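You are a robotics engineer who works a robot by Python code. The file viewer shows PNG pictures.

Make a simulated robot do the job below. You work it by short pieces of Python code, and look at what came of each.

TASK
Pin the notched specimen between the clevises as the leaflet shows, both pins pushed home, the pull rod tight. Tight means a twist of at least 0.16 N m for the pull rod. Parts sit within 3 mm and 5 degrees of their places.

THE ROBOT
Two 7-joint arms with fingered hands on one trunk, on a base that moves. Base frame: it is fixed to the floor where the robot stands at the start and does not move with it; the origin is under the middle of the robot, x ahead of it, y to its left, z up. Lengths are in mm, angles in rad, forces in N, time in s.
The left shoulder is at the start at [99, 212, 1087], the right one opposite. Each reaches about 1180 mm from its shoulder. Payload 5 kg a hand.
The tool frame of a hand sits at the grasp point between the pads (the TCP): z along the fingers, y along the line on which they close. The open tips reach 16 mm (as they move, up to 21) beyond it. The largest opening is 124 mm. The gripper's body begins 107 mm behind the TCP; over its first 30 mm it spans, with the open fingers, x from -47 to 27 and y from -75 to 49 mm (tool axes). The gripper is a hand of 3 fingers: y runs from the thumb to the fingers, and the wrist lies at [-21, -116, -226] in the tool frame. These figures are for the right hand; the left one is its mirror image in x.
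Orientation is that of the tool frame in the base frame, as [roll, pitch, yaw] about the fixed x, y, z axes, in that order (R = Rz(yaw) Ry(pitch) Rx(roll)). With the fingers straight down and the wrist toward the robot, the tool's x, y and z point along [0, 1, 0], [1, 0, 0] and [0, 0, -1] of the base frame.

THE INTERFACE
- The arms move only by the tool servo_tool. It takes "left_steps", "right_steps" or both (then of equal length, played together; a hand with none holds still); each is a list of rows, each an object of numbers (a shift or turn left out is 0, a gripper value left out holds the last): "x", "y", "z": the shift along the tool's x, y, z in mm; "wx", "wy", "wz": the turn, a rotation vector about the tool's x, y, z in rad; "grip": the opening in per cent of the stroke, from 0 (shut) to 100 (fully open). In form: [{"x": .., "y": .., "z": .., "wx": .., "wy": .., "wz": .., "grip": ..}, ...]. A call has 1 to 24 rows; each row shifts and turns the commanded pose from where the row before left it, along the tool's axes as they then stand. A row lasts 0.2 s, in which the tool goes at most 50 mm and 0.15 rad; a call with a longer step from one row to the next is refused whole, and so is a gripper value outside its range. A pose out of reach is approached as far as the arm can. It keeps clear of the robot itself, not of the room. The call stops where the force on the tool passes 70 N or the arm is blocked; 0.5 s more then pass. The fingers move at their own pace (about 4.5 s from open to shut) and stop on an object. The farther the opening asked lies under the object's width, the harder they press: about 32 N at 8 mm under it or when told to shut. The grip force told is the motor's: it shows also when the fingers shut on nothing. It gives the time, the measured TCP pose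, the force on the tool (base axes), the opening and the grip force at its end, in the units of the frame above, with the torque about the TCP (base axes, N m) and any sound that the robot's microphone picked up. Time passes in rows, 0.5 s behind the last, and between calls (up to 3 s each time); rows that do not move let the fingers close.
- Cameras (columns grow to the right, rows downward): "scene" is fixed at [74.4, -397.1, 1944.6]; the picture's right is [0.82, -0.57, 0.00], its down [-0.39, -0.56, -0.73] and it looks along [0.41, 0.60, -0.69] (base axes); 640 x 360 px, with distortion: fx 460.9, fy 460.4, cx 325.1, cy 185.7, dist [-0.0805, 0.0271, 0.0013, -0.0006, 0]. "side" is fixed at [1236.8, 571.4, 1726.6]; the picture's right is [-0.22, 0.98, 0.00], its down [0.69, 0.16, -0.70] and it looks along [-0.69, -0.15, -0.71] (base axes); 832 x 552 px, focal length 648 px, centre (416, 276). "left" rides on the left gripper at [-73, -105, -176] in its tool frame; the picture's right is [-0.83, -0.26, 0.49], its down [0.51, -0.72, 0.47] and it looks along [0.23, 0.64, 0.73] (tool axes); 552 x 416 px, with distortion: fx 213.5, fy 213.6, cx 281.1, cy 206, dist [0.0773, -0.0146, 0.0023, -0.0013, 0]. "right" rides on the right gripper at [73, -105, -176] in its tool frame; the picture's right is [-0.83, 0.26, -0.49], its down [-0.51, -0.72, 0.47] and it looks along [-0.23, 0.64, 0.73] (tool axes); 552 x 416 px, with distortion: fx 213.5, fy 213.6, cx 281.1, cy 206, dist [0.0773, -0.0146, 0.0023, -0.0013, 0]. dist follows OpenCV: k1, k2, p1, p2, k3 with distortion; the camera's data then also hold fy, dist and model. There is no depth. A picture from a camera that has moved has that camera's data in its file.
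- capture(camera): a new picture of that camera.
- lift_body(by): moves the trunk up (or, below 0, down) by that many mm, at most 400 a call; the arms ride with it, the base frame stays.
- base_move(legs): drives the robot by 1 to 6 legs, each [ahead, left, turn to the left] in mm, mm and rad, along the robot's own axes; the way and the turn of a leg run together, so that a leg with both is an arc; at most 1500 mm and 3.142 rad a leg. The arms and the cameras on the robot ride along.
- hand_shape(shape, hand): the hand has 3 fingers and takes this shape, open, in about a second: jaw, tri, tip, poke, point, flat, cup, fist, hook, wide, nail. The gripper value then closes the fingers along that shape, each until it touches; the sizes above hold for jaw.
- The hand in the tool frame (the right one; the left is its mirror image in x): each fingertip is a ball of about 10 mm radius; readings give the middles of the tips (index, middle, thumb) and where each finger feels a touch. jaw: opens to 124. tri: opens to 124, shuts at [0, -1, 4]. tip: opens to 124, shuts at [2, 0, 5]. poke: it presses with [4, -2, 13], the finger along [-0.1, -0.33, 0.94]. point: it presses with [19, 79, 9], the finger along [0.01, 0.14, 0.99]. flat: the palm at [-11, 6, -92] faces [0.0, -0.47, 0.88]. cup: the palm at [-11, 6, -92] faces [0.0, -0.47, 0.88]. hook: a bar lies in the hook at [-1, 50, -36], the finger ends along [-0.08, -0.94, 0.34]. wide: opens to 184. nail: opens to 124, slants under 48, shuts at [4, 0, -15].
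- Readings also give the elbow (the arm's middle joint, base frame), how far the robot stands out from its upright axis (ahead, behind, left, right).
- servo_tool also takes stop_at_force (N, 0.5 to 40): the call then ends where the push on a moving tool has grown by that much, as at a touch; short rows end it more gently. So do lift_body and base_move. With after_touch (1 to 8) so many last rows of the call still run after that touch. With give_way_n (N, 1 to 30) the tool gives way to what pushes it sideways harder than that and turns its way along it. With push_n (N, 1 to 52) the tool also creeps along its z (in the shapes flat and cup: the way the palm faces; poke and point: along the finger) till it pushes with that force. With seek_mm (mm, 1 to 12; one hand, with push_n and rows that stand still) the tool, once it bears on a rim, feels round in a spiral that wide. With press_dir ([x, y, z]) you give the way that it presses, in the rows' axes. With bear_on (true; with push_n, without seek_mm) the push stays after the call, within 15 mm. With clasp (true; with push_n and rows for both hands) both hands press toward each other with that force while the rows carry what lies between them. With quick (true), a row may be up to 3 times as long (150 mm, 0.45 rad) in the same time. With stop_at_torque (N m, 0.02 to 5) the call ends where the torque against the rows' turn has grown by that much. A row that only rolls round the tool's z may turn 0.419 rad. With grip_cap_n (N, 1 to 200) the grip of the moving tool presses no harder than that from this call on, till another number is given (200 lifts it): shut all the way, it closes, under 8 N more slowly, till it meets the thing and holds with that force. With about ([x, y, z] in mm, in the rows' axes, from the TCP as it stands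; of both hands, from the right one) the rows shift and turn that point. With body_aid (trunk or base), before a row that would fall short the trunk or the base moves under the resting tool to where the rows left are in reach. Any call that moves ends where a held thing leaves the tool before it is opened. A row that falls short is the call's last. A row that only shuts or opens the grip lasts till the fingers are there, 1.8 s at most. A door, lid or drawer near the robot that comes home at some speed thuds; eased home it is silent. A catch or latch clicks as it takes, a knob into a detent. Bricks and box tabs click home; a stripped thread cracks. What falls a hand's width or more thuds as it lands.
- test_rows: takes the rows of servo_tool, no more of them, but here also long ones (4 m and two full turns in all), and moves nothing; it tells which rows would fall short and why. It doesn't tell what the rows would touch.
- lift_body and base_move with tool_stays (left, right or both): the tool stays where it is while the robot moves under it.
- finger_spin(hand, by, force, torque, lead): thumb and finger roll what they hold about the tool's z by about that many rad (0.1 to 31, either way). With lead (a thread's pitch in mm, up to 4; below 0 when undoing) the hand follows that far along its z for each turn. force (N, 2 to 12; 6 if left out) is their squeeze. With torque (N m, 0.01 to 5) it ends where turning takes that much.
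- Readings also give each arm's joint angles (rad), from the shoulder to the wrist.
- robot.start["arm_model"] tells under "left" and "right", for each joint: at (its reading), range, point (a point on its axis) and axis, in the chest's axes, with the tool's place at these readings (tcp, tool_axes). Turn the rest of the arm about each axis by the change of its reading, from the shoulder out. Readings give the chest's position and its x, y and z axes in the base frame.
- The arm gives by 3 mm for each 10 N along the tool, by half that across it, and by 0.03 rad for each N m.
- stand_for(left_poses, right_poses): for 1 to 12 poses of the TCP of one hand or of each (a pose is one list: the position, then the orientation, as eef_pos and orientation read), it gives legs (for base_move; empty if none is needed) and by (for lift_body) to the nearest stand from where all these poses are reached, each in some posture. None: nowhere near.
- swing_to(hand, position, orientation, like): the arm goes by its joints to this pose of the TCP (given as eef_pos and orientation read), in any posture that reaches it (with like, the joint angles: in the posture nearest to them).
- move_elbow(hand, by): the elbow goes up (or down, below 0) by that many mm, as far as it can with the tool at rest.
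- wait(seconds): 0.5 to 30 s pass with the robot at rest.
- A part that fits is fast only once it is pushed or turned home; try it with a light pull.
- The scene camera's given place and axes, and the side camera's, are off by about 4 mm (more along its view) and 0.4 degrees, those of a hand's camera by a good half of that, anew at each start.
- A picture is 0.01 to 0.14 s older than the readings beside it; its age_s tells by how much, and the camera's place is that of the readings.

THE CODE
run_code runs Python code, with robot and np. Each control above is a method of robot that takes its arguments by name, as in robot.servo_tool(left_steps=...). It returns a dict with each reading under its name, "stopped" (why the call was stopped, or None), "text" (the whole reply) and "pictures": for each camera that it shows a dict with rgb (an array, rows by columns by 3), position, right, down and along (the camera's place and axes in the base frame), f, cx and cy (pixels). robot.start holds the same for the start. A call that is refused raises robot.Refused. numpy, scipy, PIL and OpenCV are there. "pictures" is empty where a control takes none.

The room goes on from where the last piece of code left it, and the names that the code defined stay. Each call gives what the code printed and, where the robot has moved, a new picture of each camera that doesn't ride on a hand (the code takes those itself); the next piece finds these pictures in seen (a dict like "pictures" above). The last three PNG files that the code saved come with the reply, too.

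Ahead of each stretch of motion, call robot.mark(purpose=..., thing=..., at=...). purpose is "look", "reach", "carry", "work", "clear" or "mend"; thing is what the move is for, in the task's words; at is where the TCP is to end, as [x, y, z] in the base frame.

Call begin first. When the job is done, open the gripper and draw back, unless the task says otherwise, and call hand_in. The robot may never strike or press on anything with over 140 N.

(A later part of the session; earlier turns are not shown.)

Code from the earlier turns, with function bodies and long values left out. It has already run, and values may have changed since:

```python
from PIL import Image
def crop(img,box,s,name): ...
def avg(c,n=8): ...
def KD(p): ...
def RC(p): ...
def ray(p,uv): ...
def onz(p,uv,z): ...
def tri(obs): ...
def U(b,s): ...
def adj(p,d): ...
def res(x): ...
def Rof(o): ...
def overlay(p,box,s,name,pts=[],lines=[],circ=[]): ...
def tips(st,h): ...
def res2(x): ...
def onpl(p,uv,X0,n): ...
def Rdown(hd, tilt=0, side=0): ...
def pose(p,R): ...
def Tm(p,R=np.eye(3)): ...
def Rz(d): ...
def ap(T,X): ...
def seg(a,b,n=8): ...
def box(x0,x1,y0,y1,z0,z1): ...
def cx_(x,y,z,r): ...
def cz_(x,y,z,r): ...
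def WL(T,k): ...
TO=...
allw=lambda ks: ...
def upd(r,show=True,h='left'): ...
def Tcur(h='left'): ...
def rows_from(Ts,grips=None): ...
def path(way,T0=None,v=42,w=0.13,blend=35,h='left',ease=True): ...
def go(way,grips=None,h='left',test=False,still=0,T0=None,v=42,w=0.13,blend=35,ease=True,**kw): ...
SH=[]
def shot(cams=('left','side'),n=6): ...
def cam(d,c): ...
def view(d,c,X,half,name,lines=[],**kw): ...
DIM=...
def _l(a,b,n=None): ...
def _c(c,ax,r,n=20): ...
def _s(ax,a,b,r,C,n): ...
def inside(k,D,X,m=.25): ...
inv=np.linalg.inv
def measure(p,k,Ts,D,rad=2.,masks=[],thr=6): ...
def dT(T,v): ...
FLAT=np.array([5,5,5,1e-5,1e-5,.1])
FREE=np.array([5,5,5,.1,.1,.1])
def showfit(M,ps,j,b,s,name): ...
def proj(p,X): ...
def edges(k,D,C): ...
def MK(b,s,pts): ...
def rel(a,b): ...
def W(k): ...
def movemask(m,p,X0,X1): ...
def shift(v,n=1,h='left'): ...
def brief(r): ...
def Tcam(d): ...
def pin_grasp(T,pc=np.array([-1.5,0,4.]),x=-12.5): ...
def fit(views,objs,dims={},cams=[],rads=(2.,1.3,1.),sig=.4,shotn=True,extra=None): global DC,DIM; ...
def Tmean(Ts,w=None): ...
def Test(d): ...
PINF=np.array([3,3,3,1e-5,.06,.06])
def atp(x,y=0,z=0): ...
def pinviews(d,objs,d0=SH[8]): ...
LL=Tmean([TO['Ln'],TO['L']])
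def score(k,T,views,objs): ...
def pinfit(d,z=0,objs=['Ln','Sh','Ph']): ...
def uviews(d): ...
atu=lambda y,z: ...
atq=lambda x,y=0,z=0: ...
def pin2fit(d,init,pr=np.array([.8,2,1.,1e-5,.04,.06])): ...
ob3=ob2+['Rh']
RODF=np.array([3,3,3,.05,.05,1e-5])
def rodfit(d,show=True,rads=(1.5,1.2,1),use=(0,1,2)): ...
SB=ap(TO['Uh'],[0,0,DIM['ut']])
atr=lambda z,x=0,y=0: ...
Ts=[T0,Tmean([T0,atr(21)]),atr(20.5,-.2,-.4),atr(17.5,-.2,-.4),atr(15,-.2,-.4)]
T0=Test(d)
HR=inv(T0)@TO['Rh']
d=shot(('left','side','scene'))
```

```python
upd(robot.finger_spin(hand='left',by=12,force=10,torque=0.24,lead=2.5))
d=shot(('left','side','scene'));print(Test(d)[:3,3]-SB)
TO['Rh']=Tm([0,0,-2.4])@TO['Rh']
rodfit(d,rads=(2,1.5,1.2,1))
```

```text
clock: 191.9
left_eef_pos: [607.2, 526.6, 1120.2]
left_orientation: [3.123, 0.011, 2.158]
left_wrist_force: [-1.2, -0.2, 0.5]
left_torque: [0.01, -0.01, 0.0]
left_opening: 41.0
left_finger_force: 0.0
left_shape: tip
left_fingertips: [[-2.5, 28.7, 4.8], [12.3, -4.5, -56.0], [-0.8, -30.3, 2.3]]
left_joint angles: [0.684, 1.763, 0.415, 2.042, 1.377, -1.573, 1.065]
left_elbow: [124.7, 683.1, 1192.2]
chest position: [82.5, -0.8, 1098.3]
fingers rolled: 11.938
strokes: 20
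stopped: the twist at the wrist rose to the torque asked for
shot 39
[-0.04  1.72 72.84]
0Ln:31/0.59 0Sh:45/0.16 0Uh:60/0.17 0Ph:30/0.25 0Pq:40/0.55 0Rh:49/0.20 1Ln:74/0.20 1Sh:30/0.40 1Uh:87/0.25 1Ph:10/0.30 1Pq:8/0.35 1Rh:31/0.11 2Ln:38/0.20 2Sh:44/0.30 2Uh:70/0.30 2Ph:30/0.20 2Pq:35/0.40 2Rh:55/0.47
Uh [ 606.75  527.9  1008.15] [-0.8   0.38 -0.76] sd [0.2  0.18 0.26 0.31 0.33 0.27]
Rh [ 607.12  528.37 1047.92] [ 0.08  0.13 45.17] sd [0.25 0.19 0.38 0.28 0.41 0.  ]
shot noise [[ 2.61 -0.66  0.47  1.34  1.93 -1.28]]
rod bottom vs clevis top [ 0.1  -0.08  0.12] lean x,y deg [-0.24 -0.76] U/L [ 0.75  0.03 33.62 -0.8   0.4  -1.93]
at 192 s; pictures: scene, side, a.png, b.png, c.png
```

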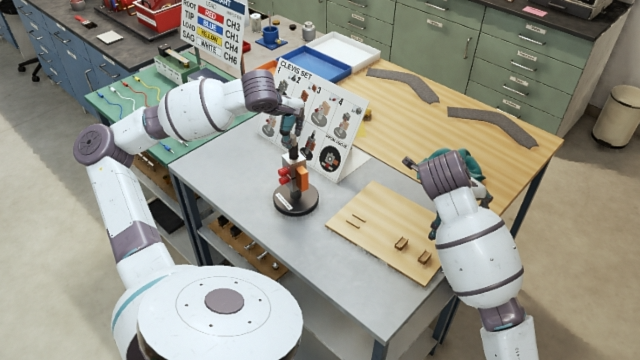

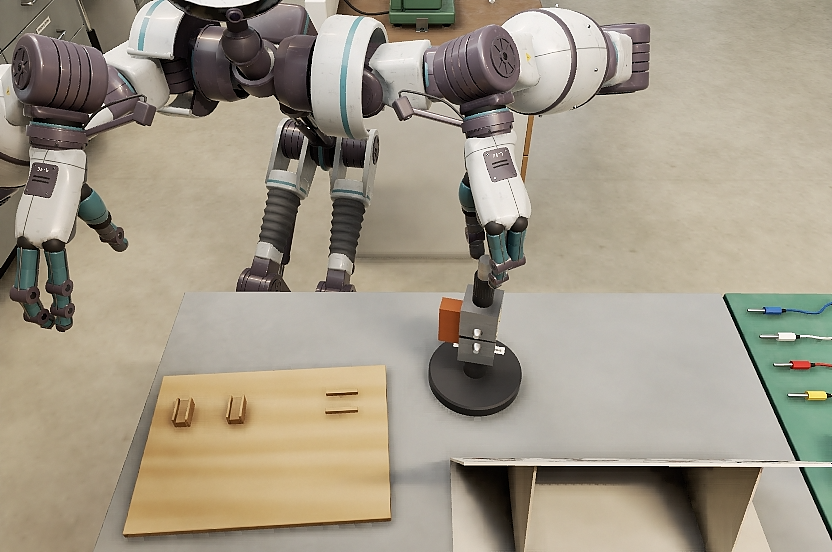

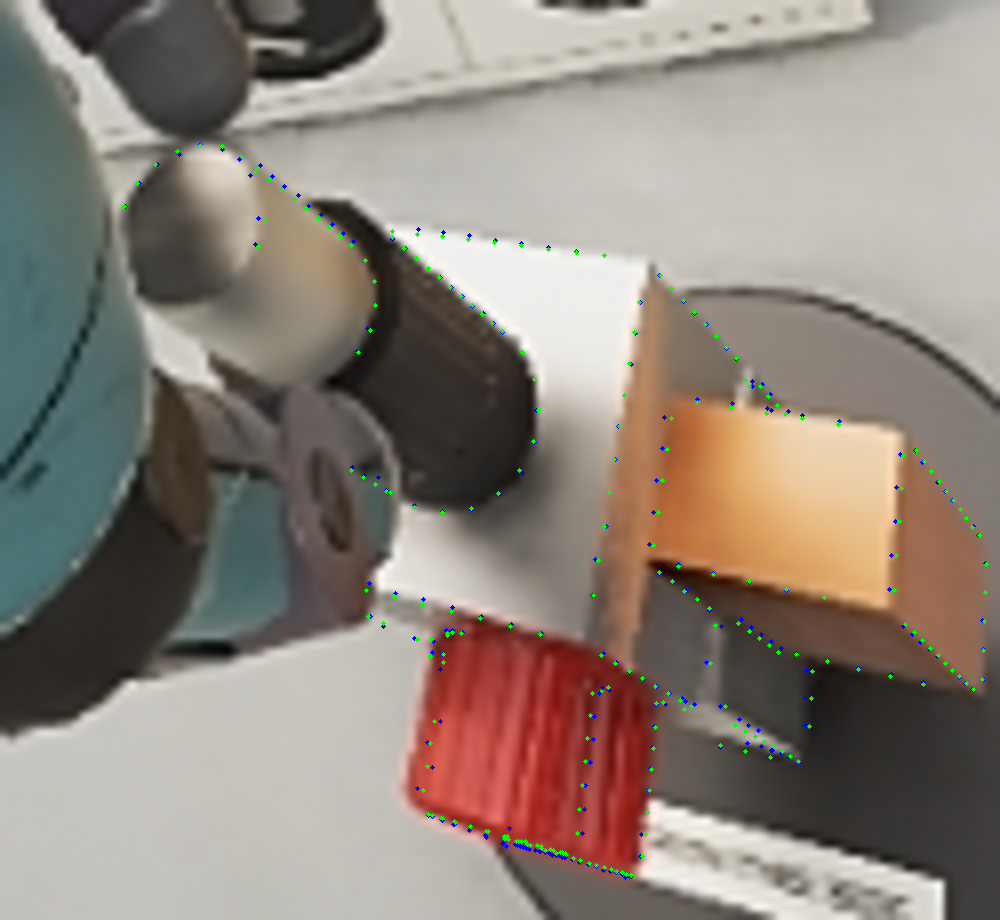

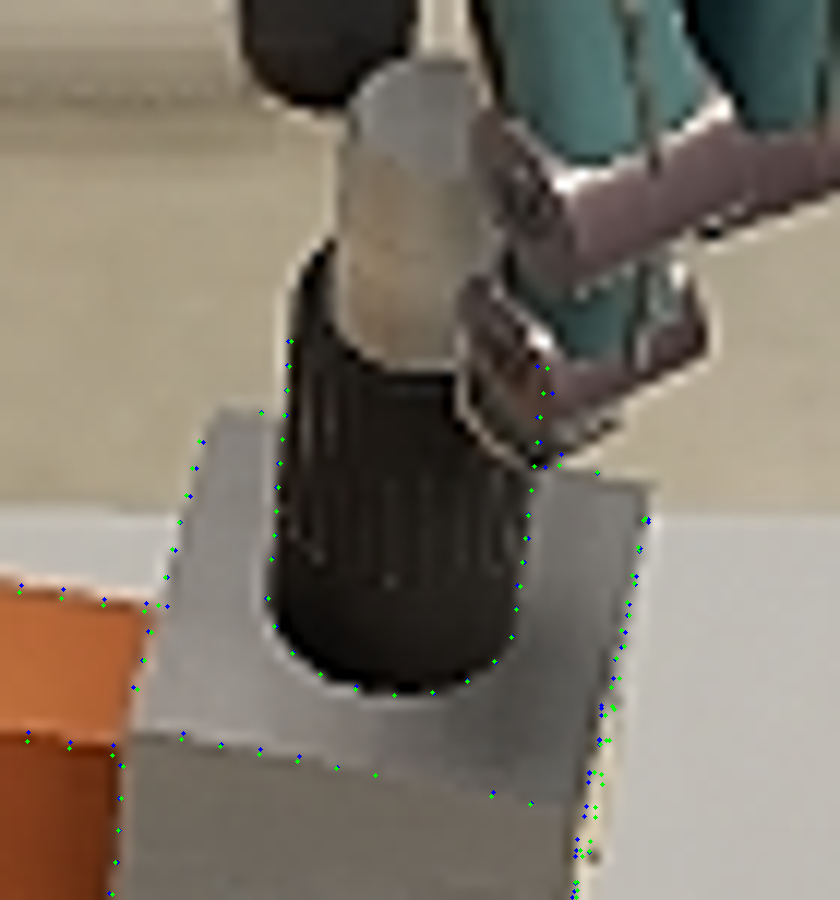

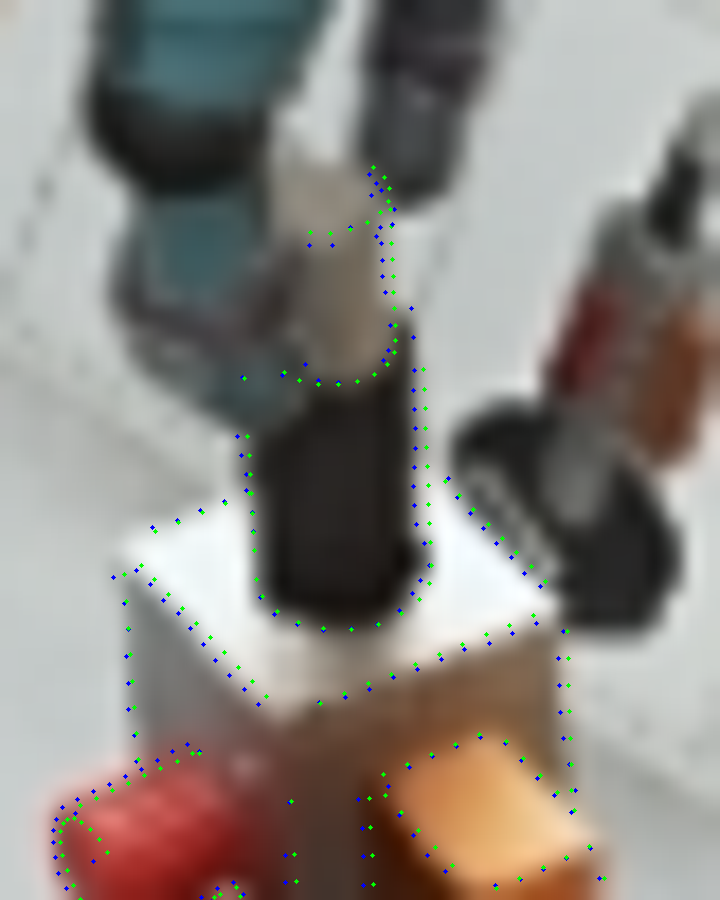

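```python
d=shot(('left','side','scene'))
mL39=[MK((255,220),8,[(-2000,-1000),(250,-100),(250,100),(200,135),(130,190),(150,360),(300,385),(390,440),(400,520),(370,630),(100,720),(-2000,1600)])]
mS39=[MK((450,250),12,[(230,-900),(1200,-900),(850,200),(710,360),(540,470),(455,410),(470,100),(420,30),(340,115),(235,80)])]
mC39=[MK((275,125),18,[(0,-400),(600,-400),(460,200),(380,215),(360,130),(280,130),(300,400),(240,430),(110,320),(70,100)])]
V=[(d['left'],'left',ob3,mL39),(d['side'],'side',ob3,mS39),(d['scene'],'scene',ob3,mC39)]
TO['Ln']=LL.copy();TO['Uh']=LL@Tm([-.3,.3,33.2],Rz(-3.2));TO['Sh']=LL@Tm([0,.3,0],Rz(-1.3))
TO['Pq']=TO['Uh']@Tm([-27,0,0]);TO['Ph']=LL@Tm([-27,0,0]);TO['Rh']=TO['Uh']@Tm([0,0,DIM['ut']])
for it in range(2):
    M,ps=fit(V,{'Ln':FLAT*.1,'Sh':FREE,'Uh':FREE,'Ph':PINF*[1,.2,.1,1,.05,.3],'Pq':PINF*[1,.3,.1,1,.05,.3],'Rh':RODF},rads=(2,1.5,1.2,1))
for k in ob3[1:]: print(k,rel(TO['Ln'],TO[k]))
print('Pq/U',rel(TO['Uh'],TO['Pq']),'R/U',rel(TO['Uh'],TO['Rh']),'U/S',rel(TO['Sh'],TO['Uh']))
showfit(M,ps,0,(255,220,390,345),8,'a.png');showfit(M,ps,2,(270,125,320,200),14,'c.png')
ims=[np.array(Image.fromarray(SH[i]['side']['rgb']).crop((432,285,512,375)).resize((720,810),Image.BICUBIC)) for i in(38,40)]
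Image.fromarray(np.hstack(ims)).save('b.png')
```

```text
shot 40
0Ln:34/0.20 0Sh:45/0.10 0Uh:68/0.15 0Ph:35/0.10 0Pq:42/0.17 0Rh:57/0.22 1Ln:73/0.20 1Sh:30/0.10 1Uh:90/0.17 1Ph:10/0.17 1Pq:10/0.11 1Rh:47/0.20 2Ln:36/0.20 2Sh:45/0.19 2Uh:71/0.18 2Ph:46/0.31 2Pq:44/0.25 2Rh:55/0.21
Ln [606.09 527.68 974.81] [-0.   -0.    1.47] sd [0.19 0.15 0.28 0.   0.   0.27]
Sh [606.43 528.09 974.85] [ 0.04 -0.02 -0.35] sd [0.49 0.22 0.37 0.29 0.27 0.52]
Uh [ 606.57  528.54 1007.71] [ 0.04 -0.24 -1.67] sd [0.2  0.16 0.24 0.27 0.3  0.24]
Ph [578.41 527.08 974.53] [0.   0.04 1.57] sd [0.2  0.25 0.26 0.   0.16 0.36]
Pq [ 578.73  528.57 1007.61] [ 0.    0.03 -1.73] sd [0.19 0.24 0.26 0.   0.16 0.34]
Rh [ 606.35  528.18 1047.99] [-0.29 -0.24 -2.03] sd [0.26 0.22 0.3  0.27 0.25 0.  ]
shot noise [[ 2.67  0.73 -0.32 -0.27  1.92 -0.47]]
0Ln:36/0.22 0Sh:45/0.10 0Uh:68/0.17 0Ph:37/0.10 0Pq:42/0.12 0Rh:58/0.22 1Ln:72/0.20 1Sh:30/0.10 1Uh:90/0.17 1Ph:10/0.20 1Pq:10/0.08 1Rh:48/0.21 2Ln:37/0.19 2Sh:45/0.19 2Uh:72/0.19 2Ph:46/0.30 2Pq:44/0.29 2Rh:55/0.20
Ln [606.12 527.64 974.87] [-0.   -0.    1.56] sd [0.19 0.14 0.27 0.   0.   0.27]
Sh [606.45 528.06 974.85] [ 0.03 -0.03 -0.34] sd [0.49 0.22 0.37 0.29 0.27 0.51]
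Uh [ 606.6   528.53 1007.68] [ 0.03 -0.25 -1.65] sd [0.2  0.16 0.24 0.27 0.3  0.24]
Ph [578.41 527.02 974.53] [0.   0.08 1.64] sd [0.2  0.25 0.26 0.   0.16 0.37]
Pq [ 578.74  528.54 1007.54] [ 0.    0.06 -1.78] sd [0.19 0.23 0.25 0.   0.16 0.33]
Rh [ 606.4   528.18 1047.95] [-0.32 -0.25 -2.03] sd [0.26 0.22 0.29 0.27 0.25 0.  ]
shot noise [[ 2.73  0.69 -0.31 -0.26  1.97 -0.56]]
Sh [ 0.34  0.41 -0.02  0.03 -0.03 -1.9 ]
Uh [ 0.5   0.87 32.81  0.03 -0.25 -3.21]
Ph [-27.71   0.13  -0.34   0.     0.08   0.08]
Pq [-27.34   1.64  32.66   0.     0.06  -3.33]
Rh [ 0.29  0.52 73.07 -0.33 -0.24 -3.58]
Pq/U [-27.84  -0.79  -0.03  -0.03   0.3   -0.13] R/U [-0.01 -0.34 40.26 -0.35 -0.01 -0.38] U/S [ 0.16  0.49 32.83 -0.   -0.22 -1.31]
at 192 s; pictures: a.png, c.png, b.png
```

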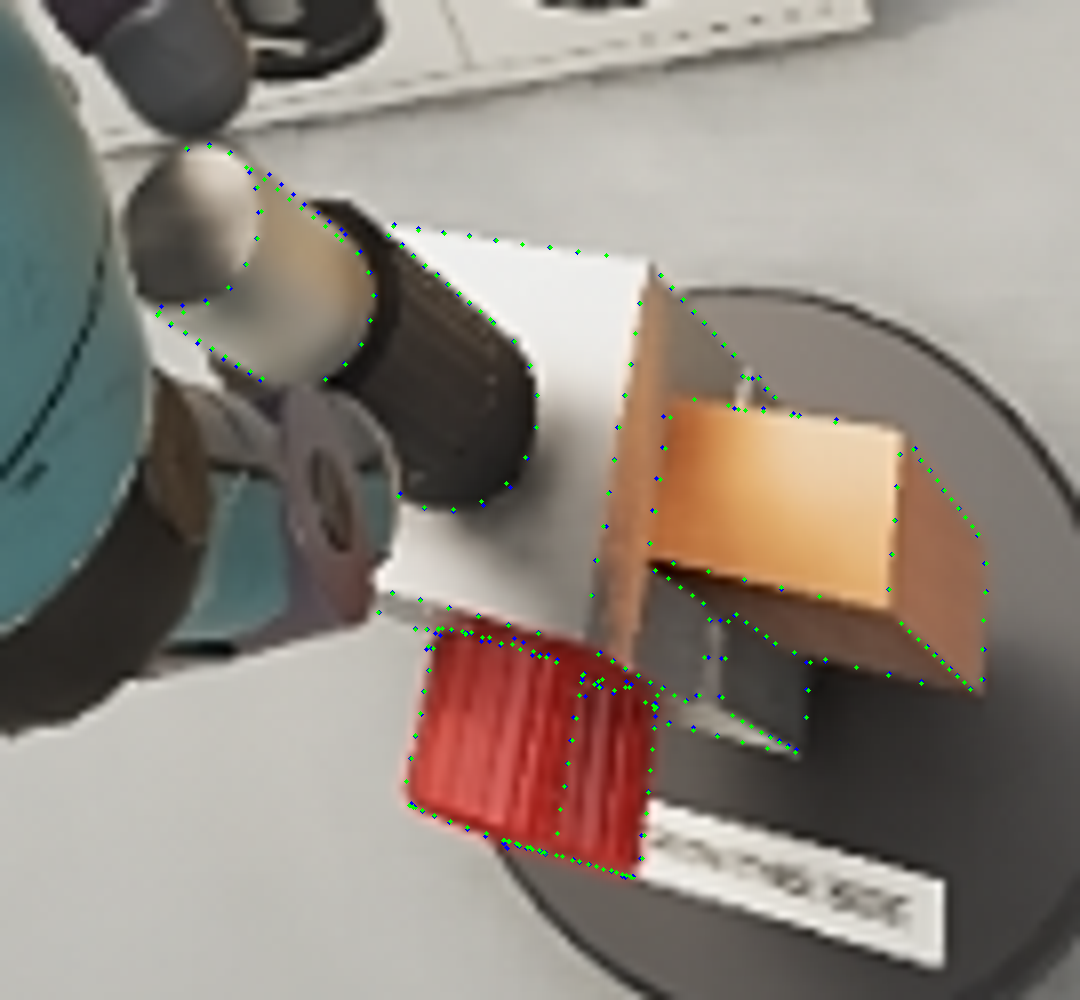

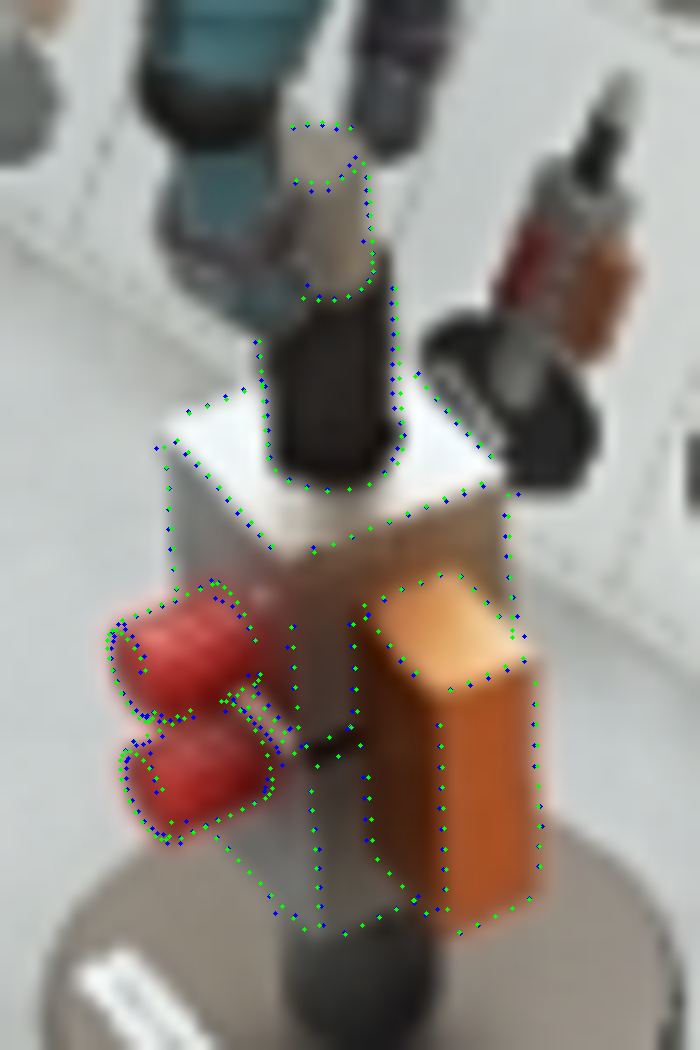

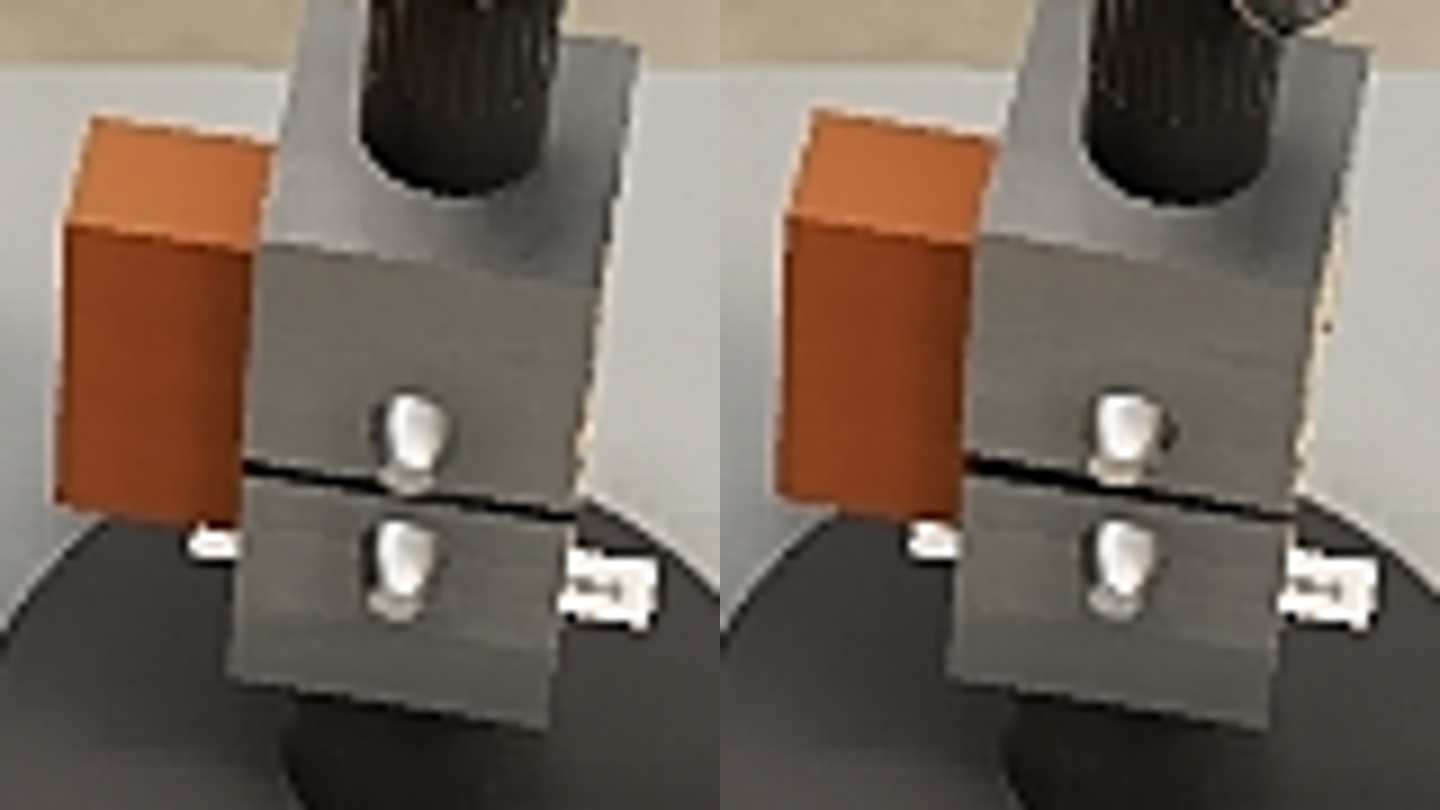

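```python
T0=Test(d);ax=ap(inv(T0)@TO['Rh'],[0,0,68]);print(ax)
robot.mark(purpose='work',thing='pull rod',at=T0[:3,3].tolist())
r=brief(robot.servo_tool(left_steps=[{'z':1.5,'grip':26/1.24},{'grip':0.}]))
tq=r['left_torque'][2]
r=brief(robot.servo_tool(left_steps=[{'wz':0.03}]*16+[{'x':0.}]*2,about=[float(v) for v in ax],stop_at_torque=float(np.clip(0.21-tq,0.08,0.25))))
print(r['left_orientation'],r['left_fingertips'])
```

```text
[-0.1  -1.16  4.17]
{'stopped': None, 'clock': 193.9, 'eef_pos': [607.2, 527.1, 1119.5], 'wrist_force': [-1.0, -3.7, 0.6], 'torque': [0.01, -0.01, 0.01], 'opening': 13.0, 'finger_force': 0.0}
["left joints allow a turn about the tool's z of: [3.665, -2.269]"]
{'stopped': 'stopped in row 2 (left hand): the held thing left the tool; the commanded pose is now the measured one', 'clock': 195.0, 'eef_pos': [607.4, 527.2, 1119.0], 'wrist_force': [1.5, -3.2, 1.2], 'torque': [-0.01, 0.03, 0.01], 'opening': 3.5, 'finger_force': 32.0}
["left joints allow a turn about the tool's z of: [3.665, -2.443]", 'stopped in row 2 (left hand): the held thing left the tool; the commanded pose is now the measured one']
[3.121, 0.014, 2.11] [[-5.1, 4.4, 3.6], [13.0, -4.5, -64.3], [0.4, -10.2, 2.0]]
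at 195 s; pictures: scene, side
```

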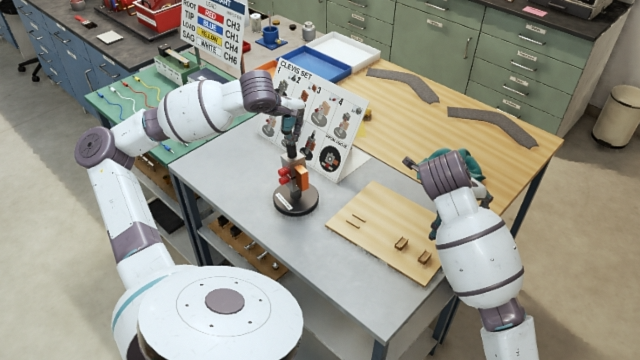

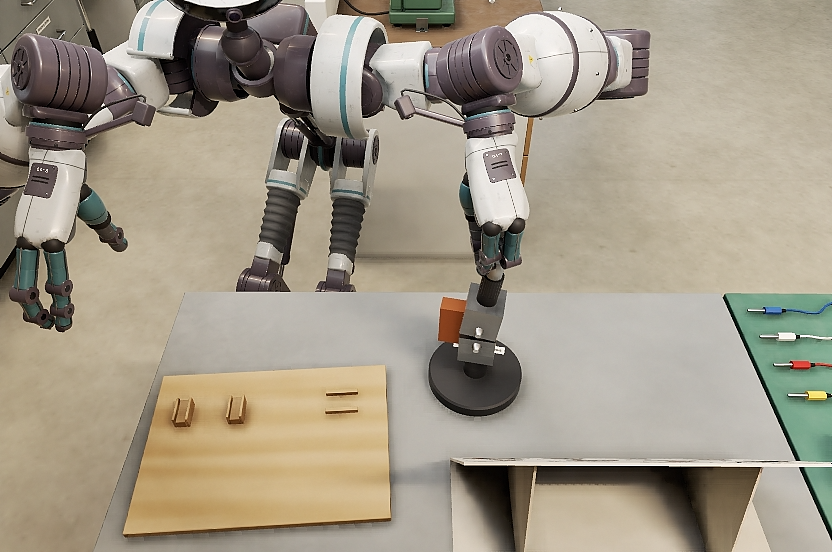

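```python
d=shot(('left','side','scene'))
X=TO['Rh'][:3,3]
view(d,'left',X+[0,0,20],80,'a.png',lines=allw(['Rh']))
view(d,'side',X,70,'b.png',lines=allw(['Rh']))
view(d,'scene',X,45,'c.png')
```

```text
shot 41
a.png left (222, 201, 382, 329) 8
b.png side (412, 243, 552, 355) 9
c.png scene (248, 120, 338, 192) 13
at 195 s; pictures: a.png, b.png, c.png
```

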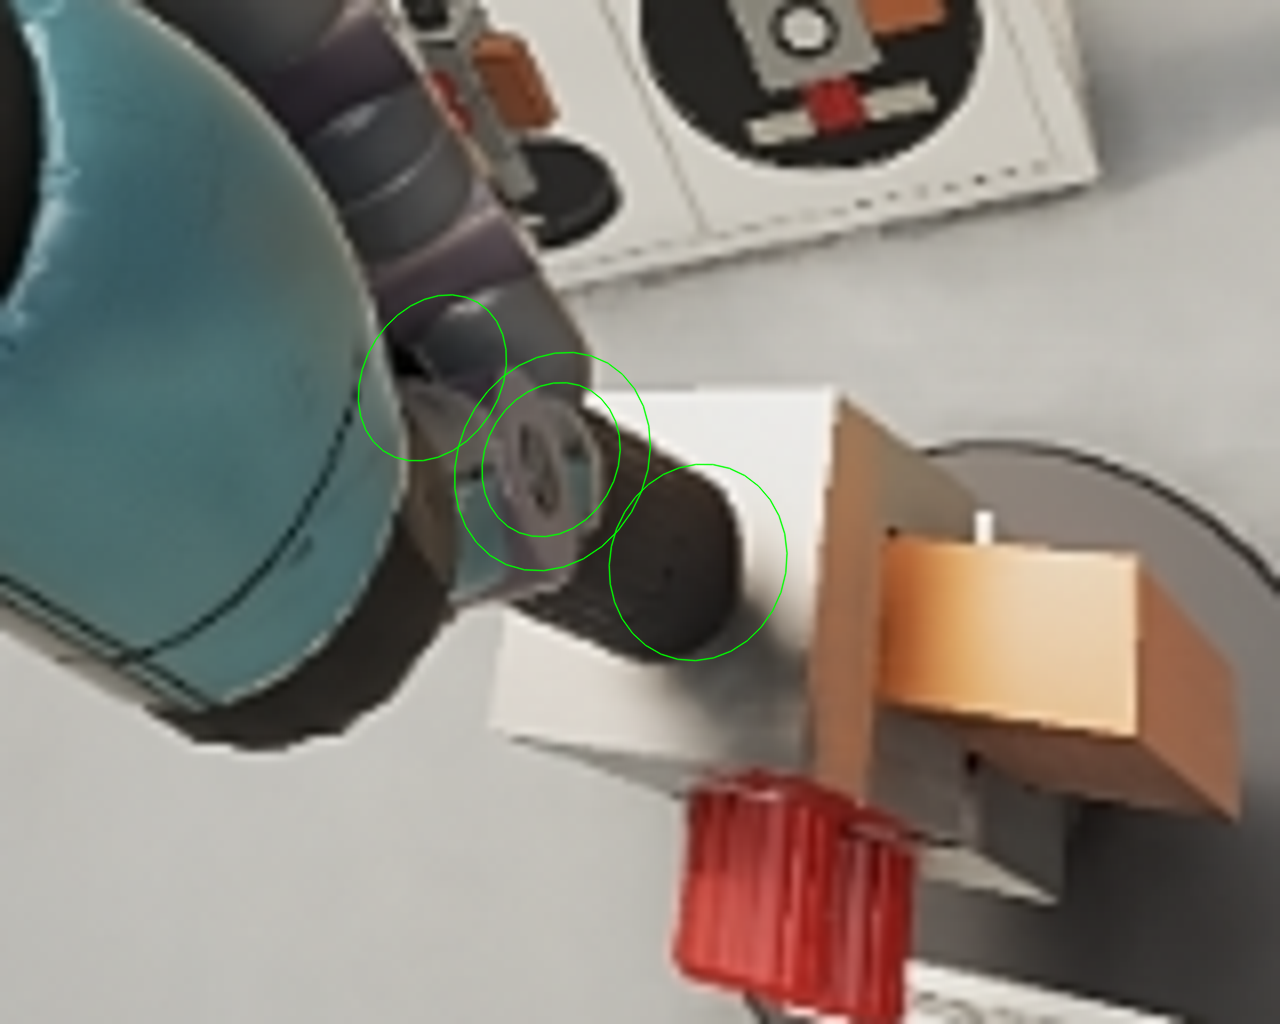

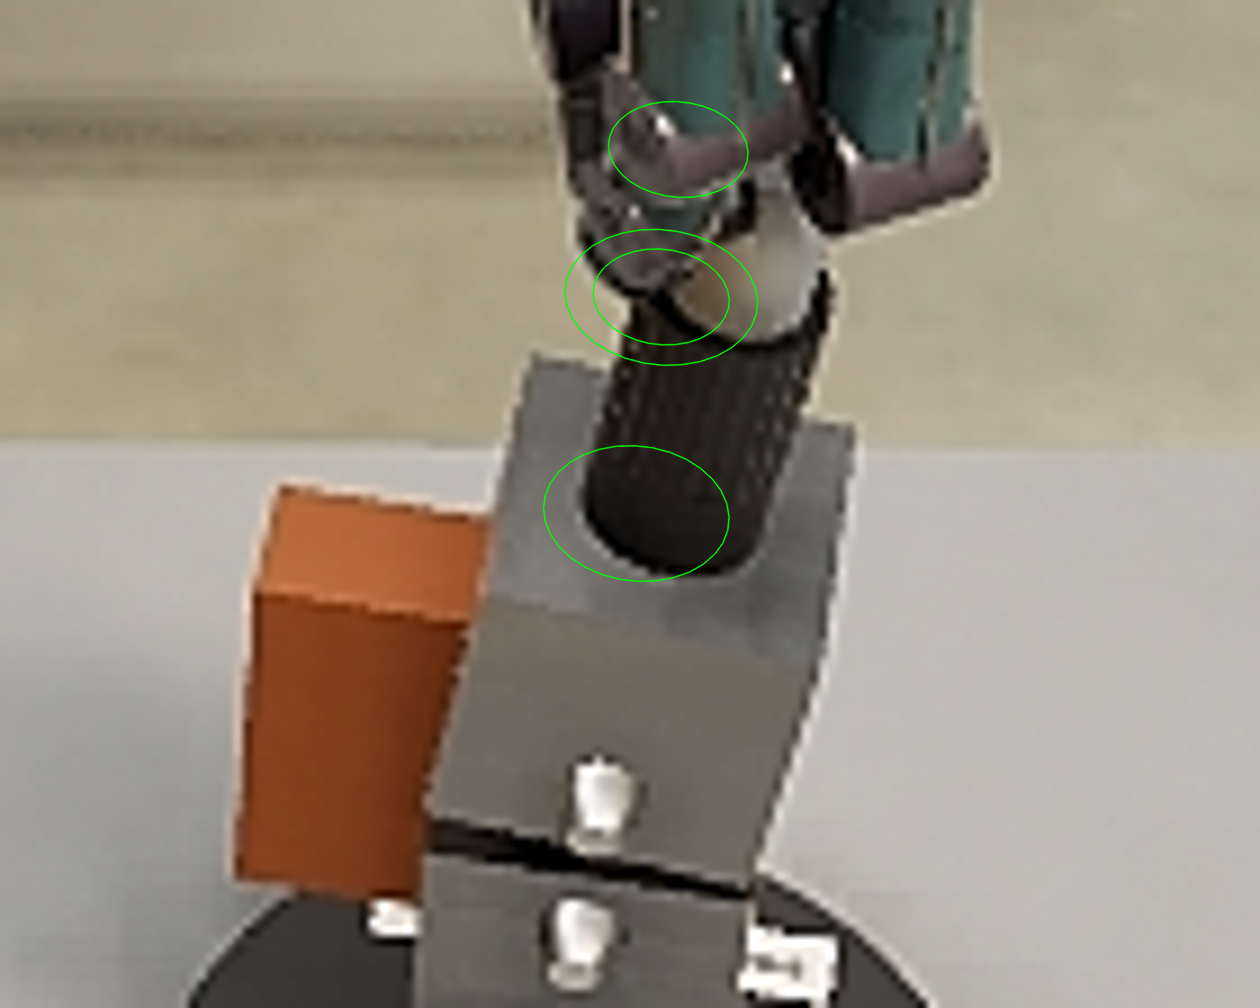

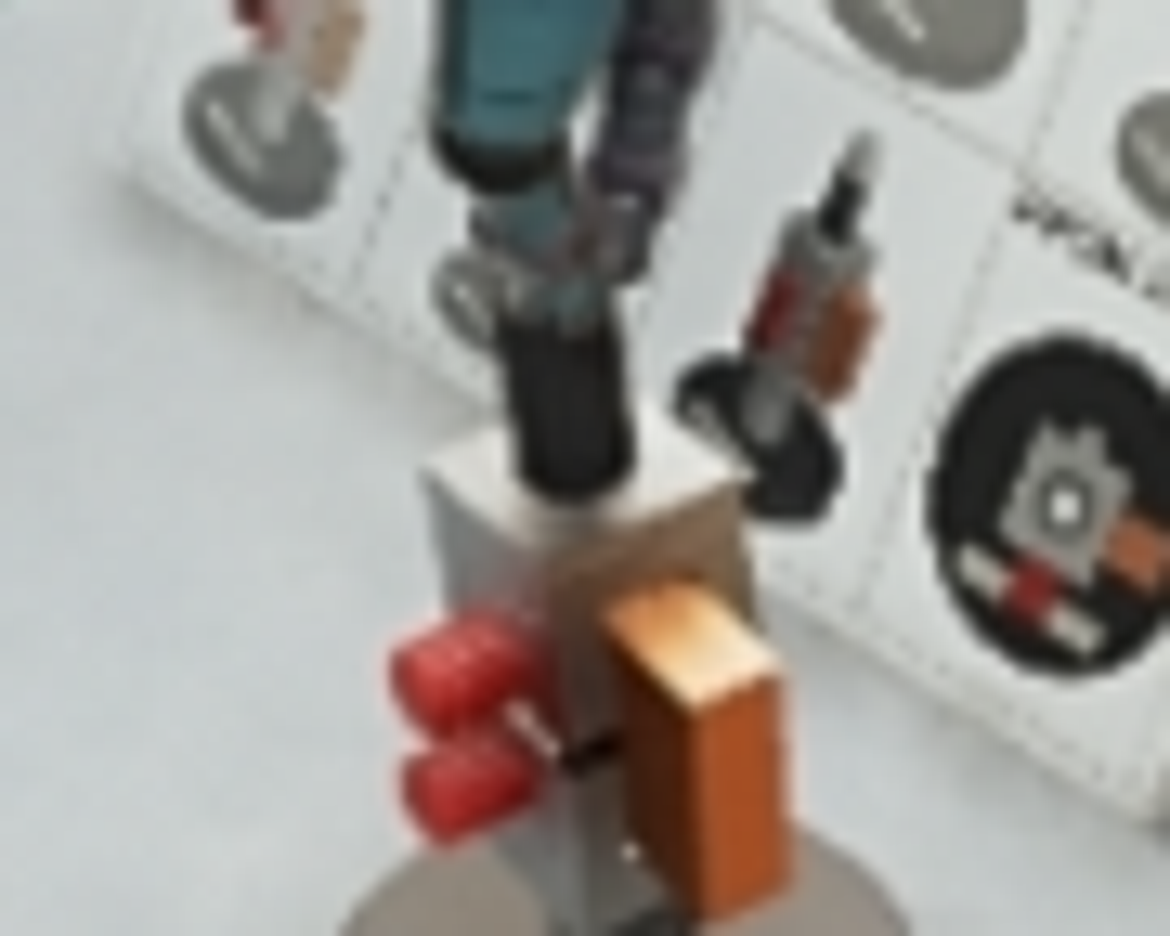

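```python
T0=Test(d)
robot.mark(purpose='mend',thing='upper clevis',at=(T0[:3,3]+[2,-22,32]).tolist())
r=brief(robot.servo_tool(left_steps=shift([2,-22,0],8)+shift([0,0,32],2)))
r=brief(robot.hand_shape(shape='jaw',hand='left'))
d=shot(('left','side','scene'))
X=TO['Rh'][:3,3]
view(d,'left',X,80,'a.png',lines=allw(['Rh','Uh','Pq','Ph']))
view(d,'side',X,70,'b.png',lines=allw(['Rh']))
view(d,'scene',X,45,'c.png')
```

```text
{'stopped': 'stopped in row 3 (left hand): the held thing left the tool; the commanded pose is now the measured one', 'clock': 196.0, 'eef_pos': [606.8, 519.8, 1119.2], 'wrist_force': [1.1, -1.3, 0.4], 'torque': [-0.01, 0.02, 0.01], 'opening': 2.8, 'finger_force': 0.0}
["left joints allow a turn about the tool's z of: [3.665, -2.443]", 'stopped in row 3 (left hand): the held thing left the tool; the commanded pose is now the measured one']
{'stopped': None, 'clock': 196.9, 'eef_pos': [602.4, 516.2, 1126.5], 'wrist_force': [-0.5, 0.2, -0.2], 'torque': [0.08, -0.05, 0.04], 'opening': 114.0, 'finger_force': 0.0}
shot 42
a.png left (224, 208, 384, 336) 8
b.png side (412, 243, 552, 355) 9
c.png scene (248, 120, 338, 192) 13
at 197 s; pictures: scene, side, a.png, b.png, c.png
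```

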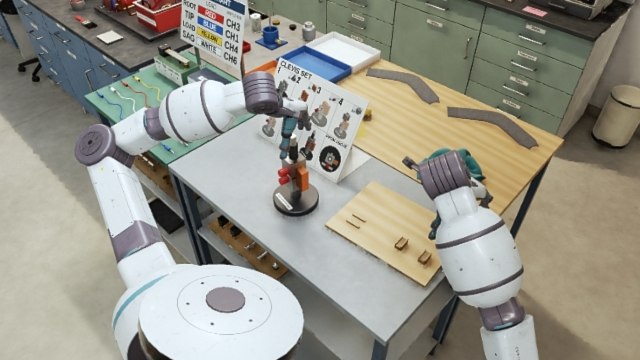

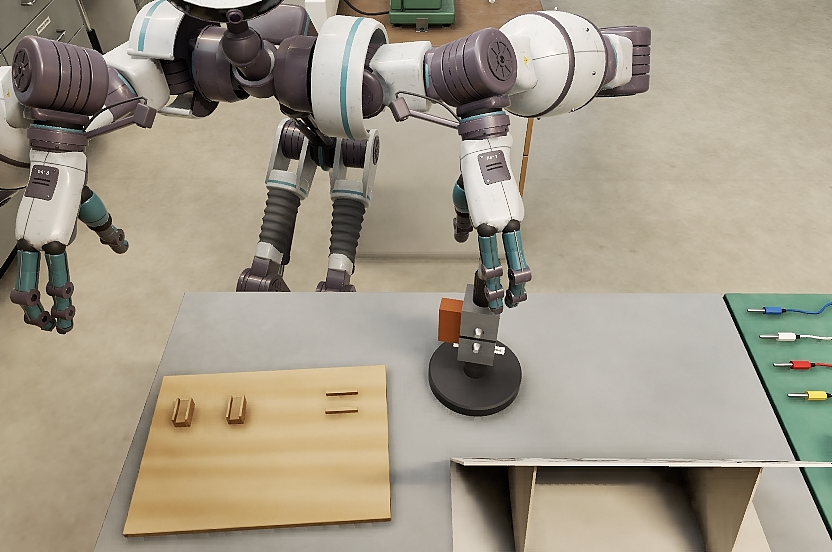

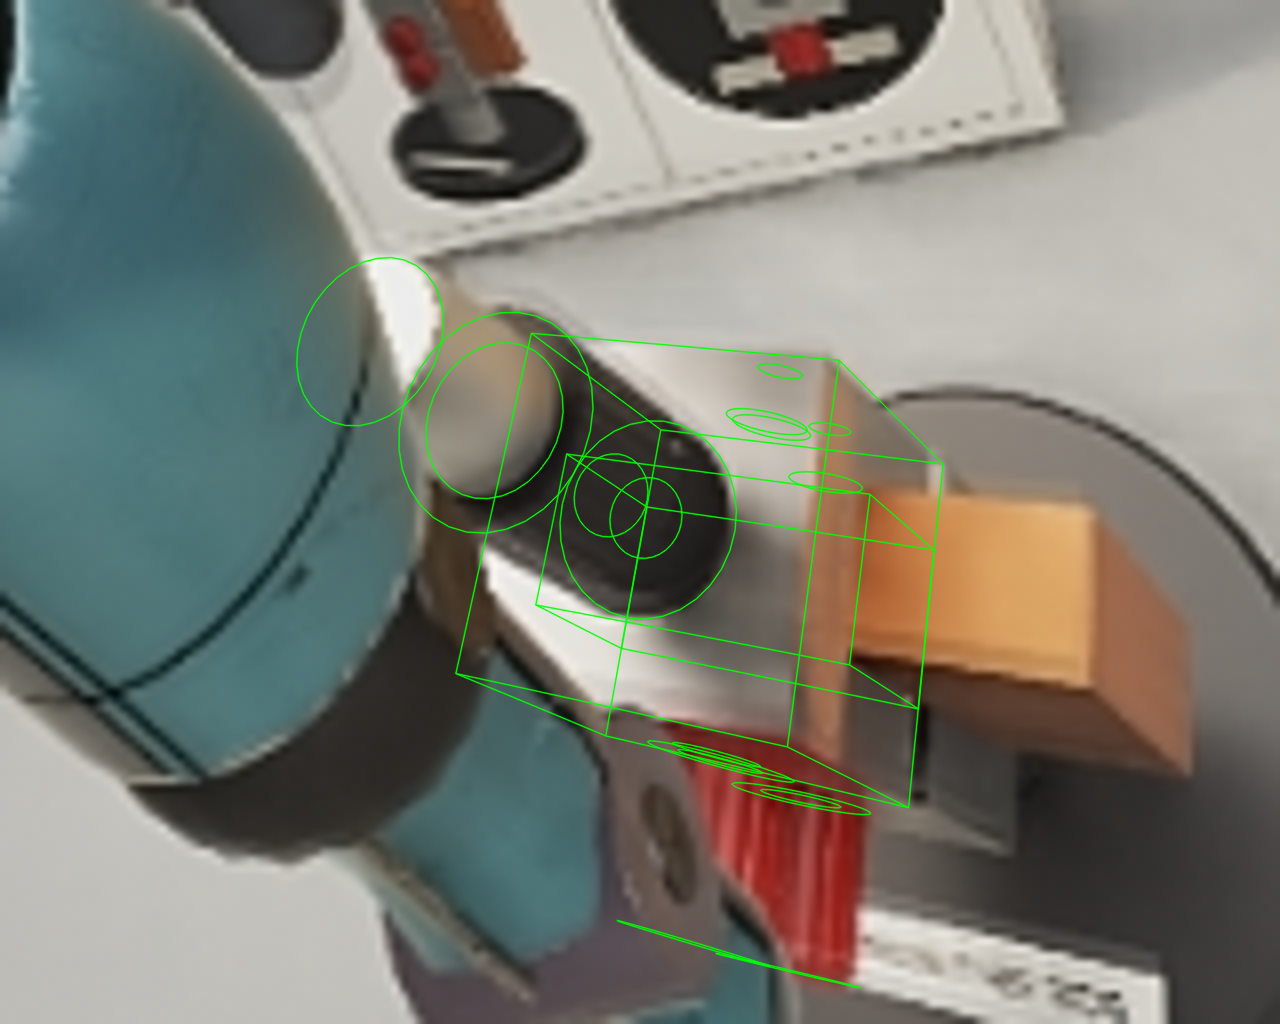

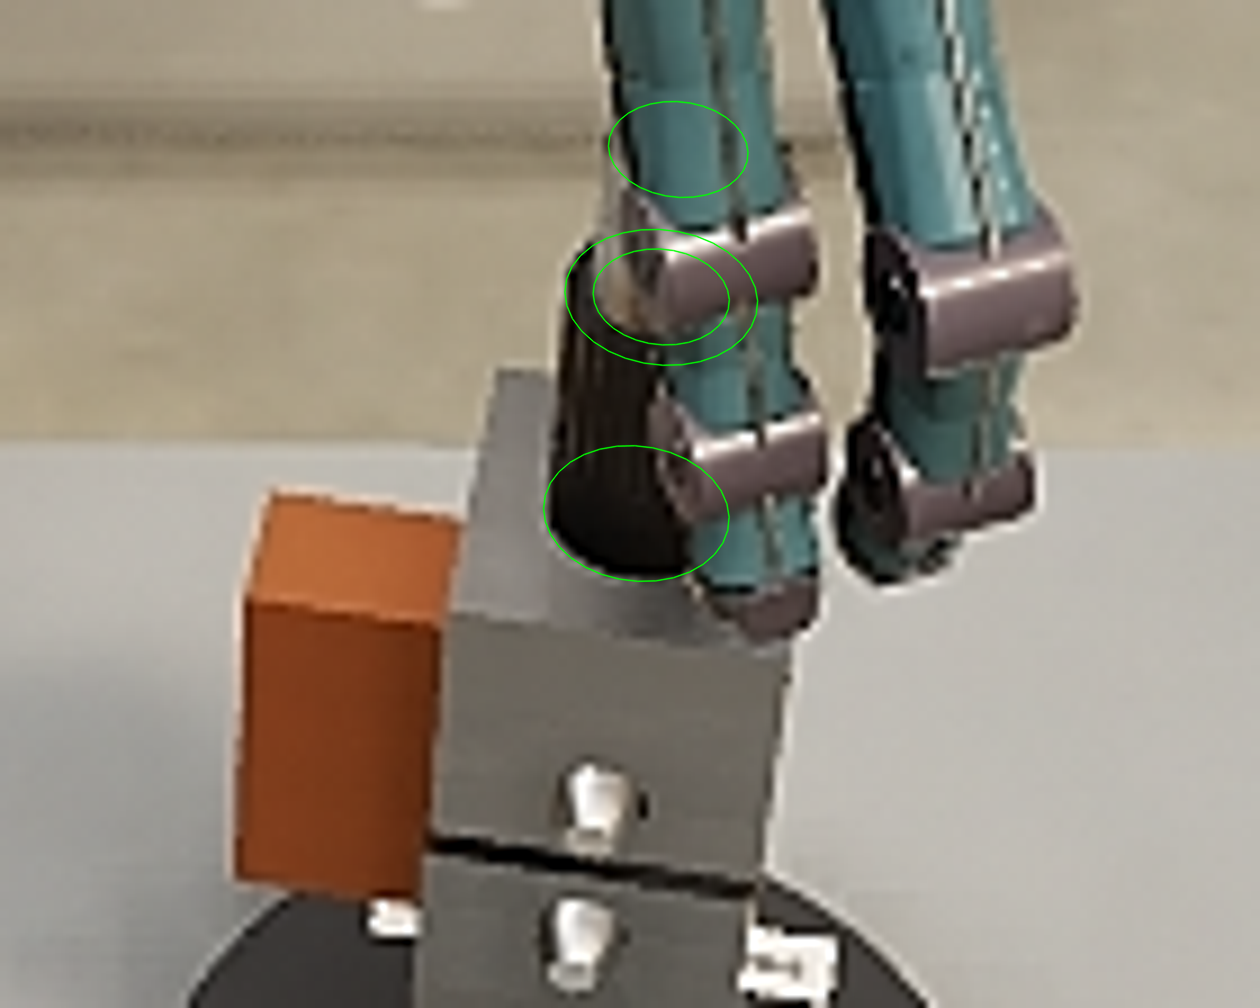

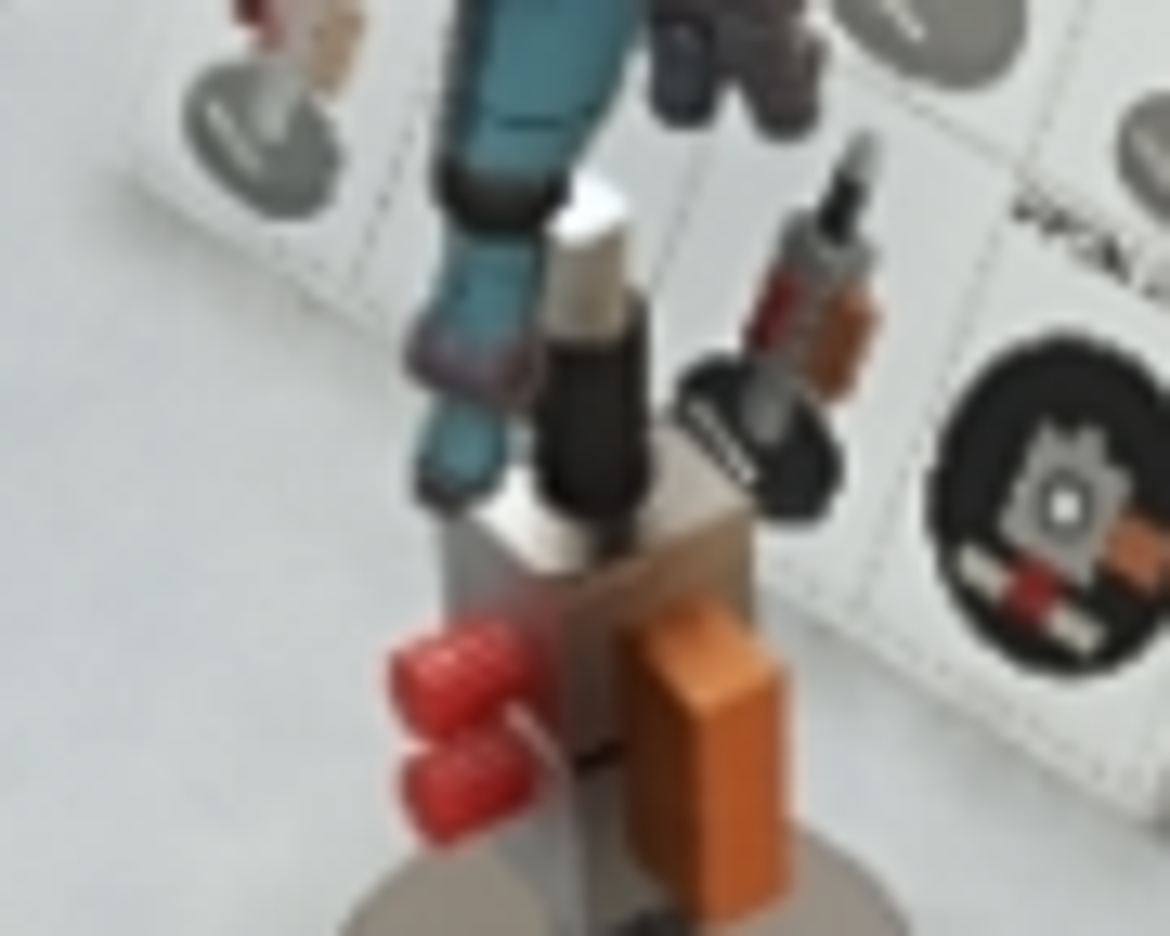

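```python
r=upd(robot.wait(seconds=0.5))
d=shot(('left','side','scene'));print(rel(Tcam(SH[42]),Tcam(d)),Test(d)[:3,3])
mL42=[MK((224,208),8,[(-2000,-1000),(350,-100),(340,70),(290,130),(385,340),(425,480),(485,530),(500,600),(600,705),(690,730),(730,880),(810,980),(800,1150),(380,1100),(100,800),(-2000,1700)])]
mS42=[MK((412,243),9,[(590,-900),(1200,-900),(1090,300),(1040,600),(830,660),(700,640),(640,420),(640,300),(605,190)])]
mC42=[MK((248,120),13,[(420,-400),(860,-400),(830,150),(620,150),(555,240),(540,390),(500,520),(410,520),(400,330)])]
V=[(d['left'],'left',ob3,mL42),(d['side'],'side',ob3,mS42),(d['scene'],'scene',ob3,mC42)]
def fullfit(V,n=1):
    global M,ps
    for it in range(n):
        M,ps=fit(V,{'Ln':FLAT*.05,'Sh':FREE,'Uh':FREE,'Ph':PINF*[1,.2,.1,1,.05,.3],'Pq':PINF*[1,.3,.1,1,.05,.3],'Rh':RODF},rads=(2,1.5,1.2,1))
    for k in ob3[1:]: print(k,rel(LL,TO[k]))
    print('Pq/U',rel(TO['Uh'],TO['Pq']),'R/U',rel(TO['Uh'],TO['Rh']),'U/S',rel(TO['Sh'],TO['Uh']))
SN=np.array([.8]*3+[.002]*3);TO['Ln']=LL.copy()
fullfit(V)
showfit(M,ps,0,(255,220,390,345),8,'a.png');showfit(M,ps,2,(270,125,320,200),14,'c.png')
ims=[np.array(Image.fromarray(SH[i]['side']['rgb']).crop((452,315,502,375)).resize((500,600),Image.BICUBIC)) for i in(32,40,43)]
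Image.fromarray(np.hstack(ims)).save('b.png')
```

```text
clock: 197.6
left_eef_pos: [609.6, 521.0, 1117.8]
left_orientation: [3.123, 0.012, 2.11]
left_wrist_force: [0.2, 0.7, -1.1]
left_mean force: [0.17, -0.05, -0.18]
left_torque: [-0.03, 0.01, 0.01]
left_opening: 118.9
left_finger_force: 0.1
left_shape: jaw
left_fingertips: [[-9.4, 71.5, 4.6], [15.7, 72.4, 5.0], [-0.2, -72.0, 1.5]]
left_joint angles: [0.686, 1.758, 0.419, 2.051, 1.388, -1.552, 1.033]
left_elbow: [126.4, 679.9, 1190.4]
chest position: [83.9, 0.7, 1096.9]
shot 43
[-0.52 -3.01 -2.7   0.01 -0.02  0.01] [ 608.36  520.86 1118.45]
0Ln:33/0.18 0Sh:45/0.10 0Uh:57/0.11 0Ph:25/0.24 0Pq:12/0.36 0Rh:58/0.09 1Ln:62/0.20 1Sh:30/0.11 1Uh:64/0.12 1Ph:10/0.14 1Pq:9/0.31 1Rh:29/0.17 2Ln:36/0.21 2Sh:44/0.10 2Uh:61/0.20 2Ph:45/0.21 2Pq:47/0.34 2Rh:50/0.20
Ln [605.96 527.85 974.6 ] [ 0.   -0.    1.17] sd [0.15 0.13 0.2  0.   0.   0.21]
Sh [605.77 527.52 974.61] [-0.09  0.18  0.65] sd [0.5  0.23 0.39 0.3  0.27 0.53]
Uh [ 605.23  528.8  1007.7 ] [-0.1  -0.08  0.82] sd [0.24 0.18 0.27 0.3  0.35 0.3 ]
Ph [577.87 527.01 974.54] [-0.    0.09  1.3 ] sd [0.24 0.26 0.26 0.   0.17 0.4 ]
Pq [ 577.82  528.01 1007.49] [ 0.    0.04 -1.21] sd [0.31 0.34 0.26 0.   0.17 0.48]
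Rh [ 605.21  528.57 1047.95] [-0.11  0.08 -2.03] sd [0.24 0.24 0.37 0.31 0.28 0.  ]
shot noise [[-0.09  0.76 -0.07  0.07  0.11 -0.51]]
Sh [-0.23 -0.32  0.07 -0.09  0.18 -0.52]
Uh [-0.75  0.97 33.16 -0.1  -0.08 -0.35]
Ph [-28.14  -0.26  -0.    -0.     0.09   0.13]
Pq [-28.17   0.74  32.95   0.     0.04  -2.38]
Rh [-0.78  0.74 73.41 -0.11  0.08 -3.2 ]
Pq/U [-27.43  -0.4   -0.17   0.1    0.12  -2.03] R/U [ 0.03 -0.3  40.25 -0.01  0.16 -2.85] U/S [-0.63  1.23 33.09 -0.01 -0.26  0.17]
at 198 s; pictures: scene, side, a.png, c.png, b.png
```

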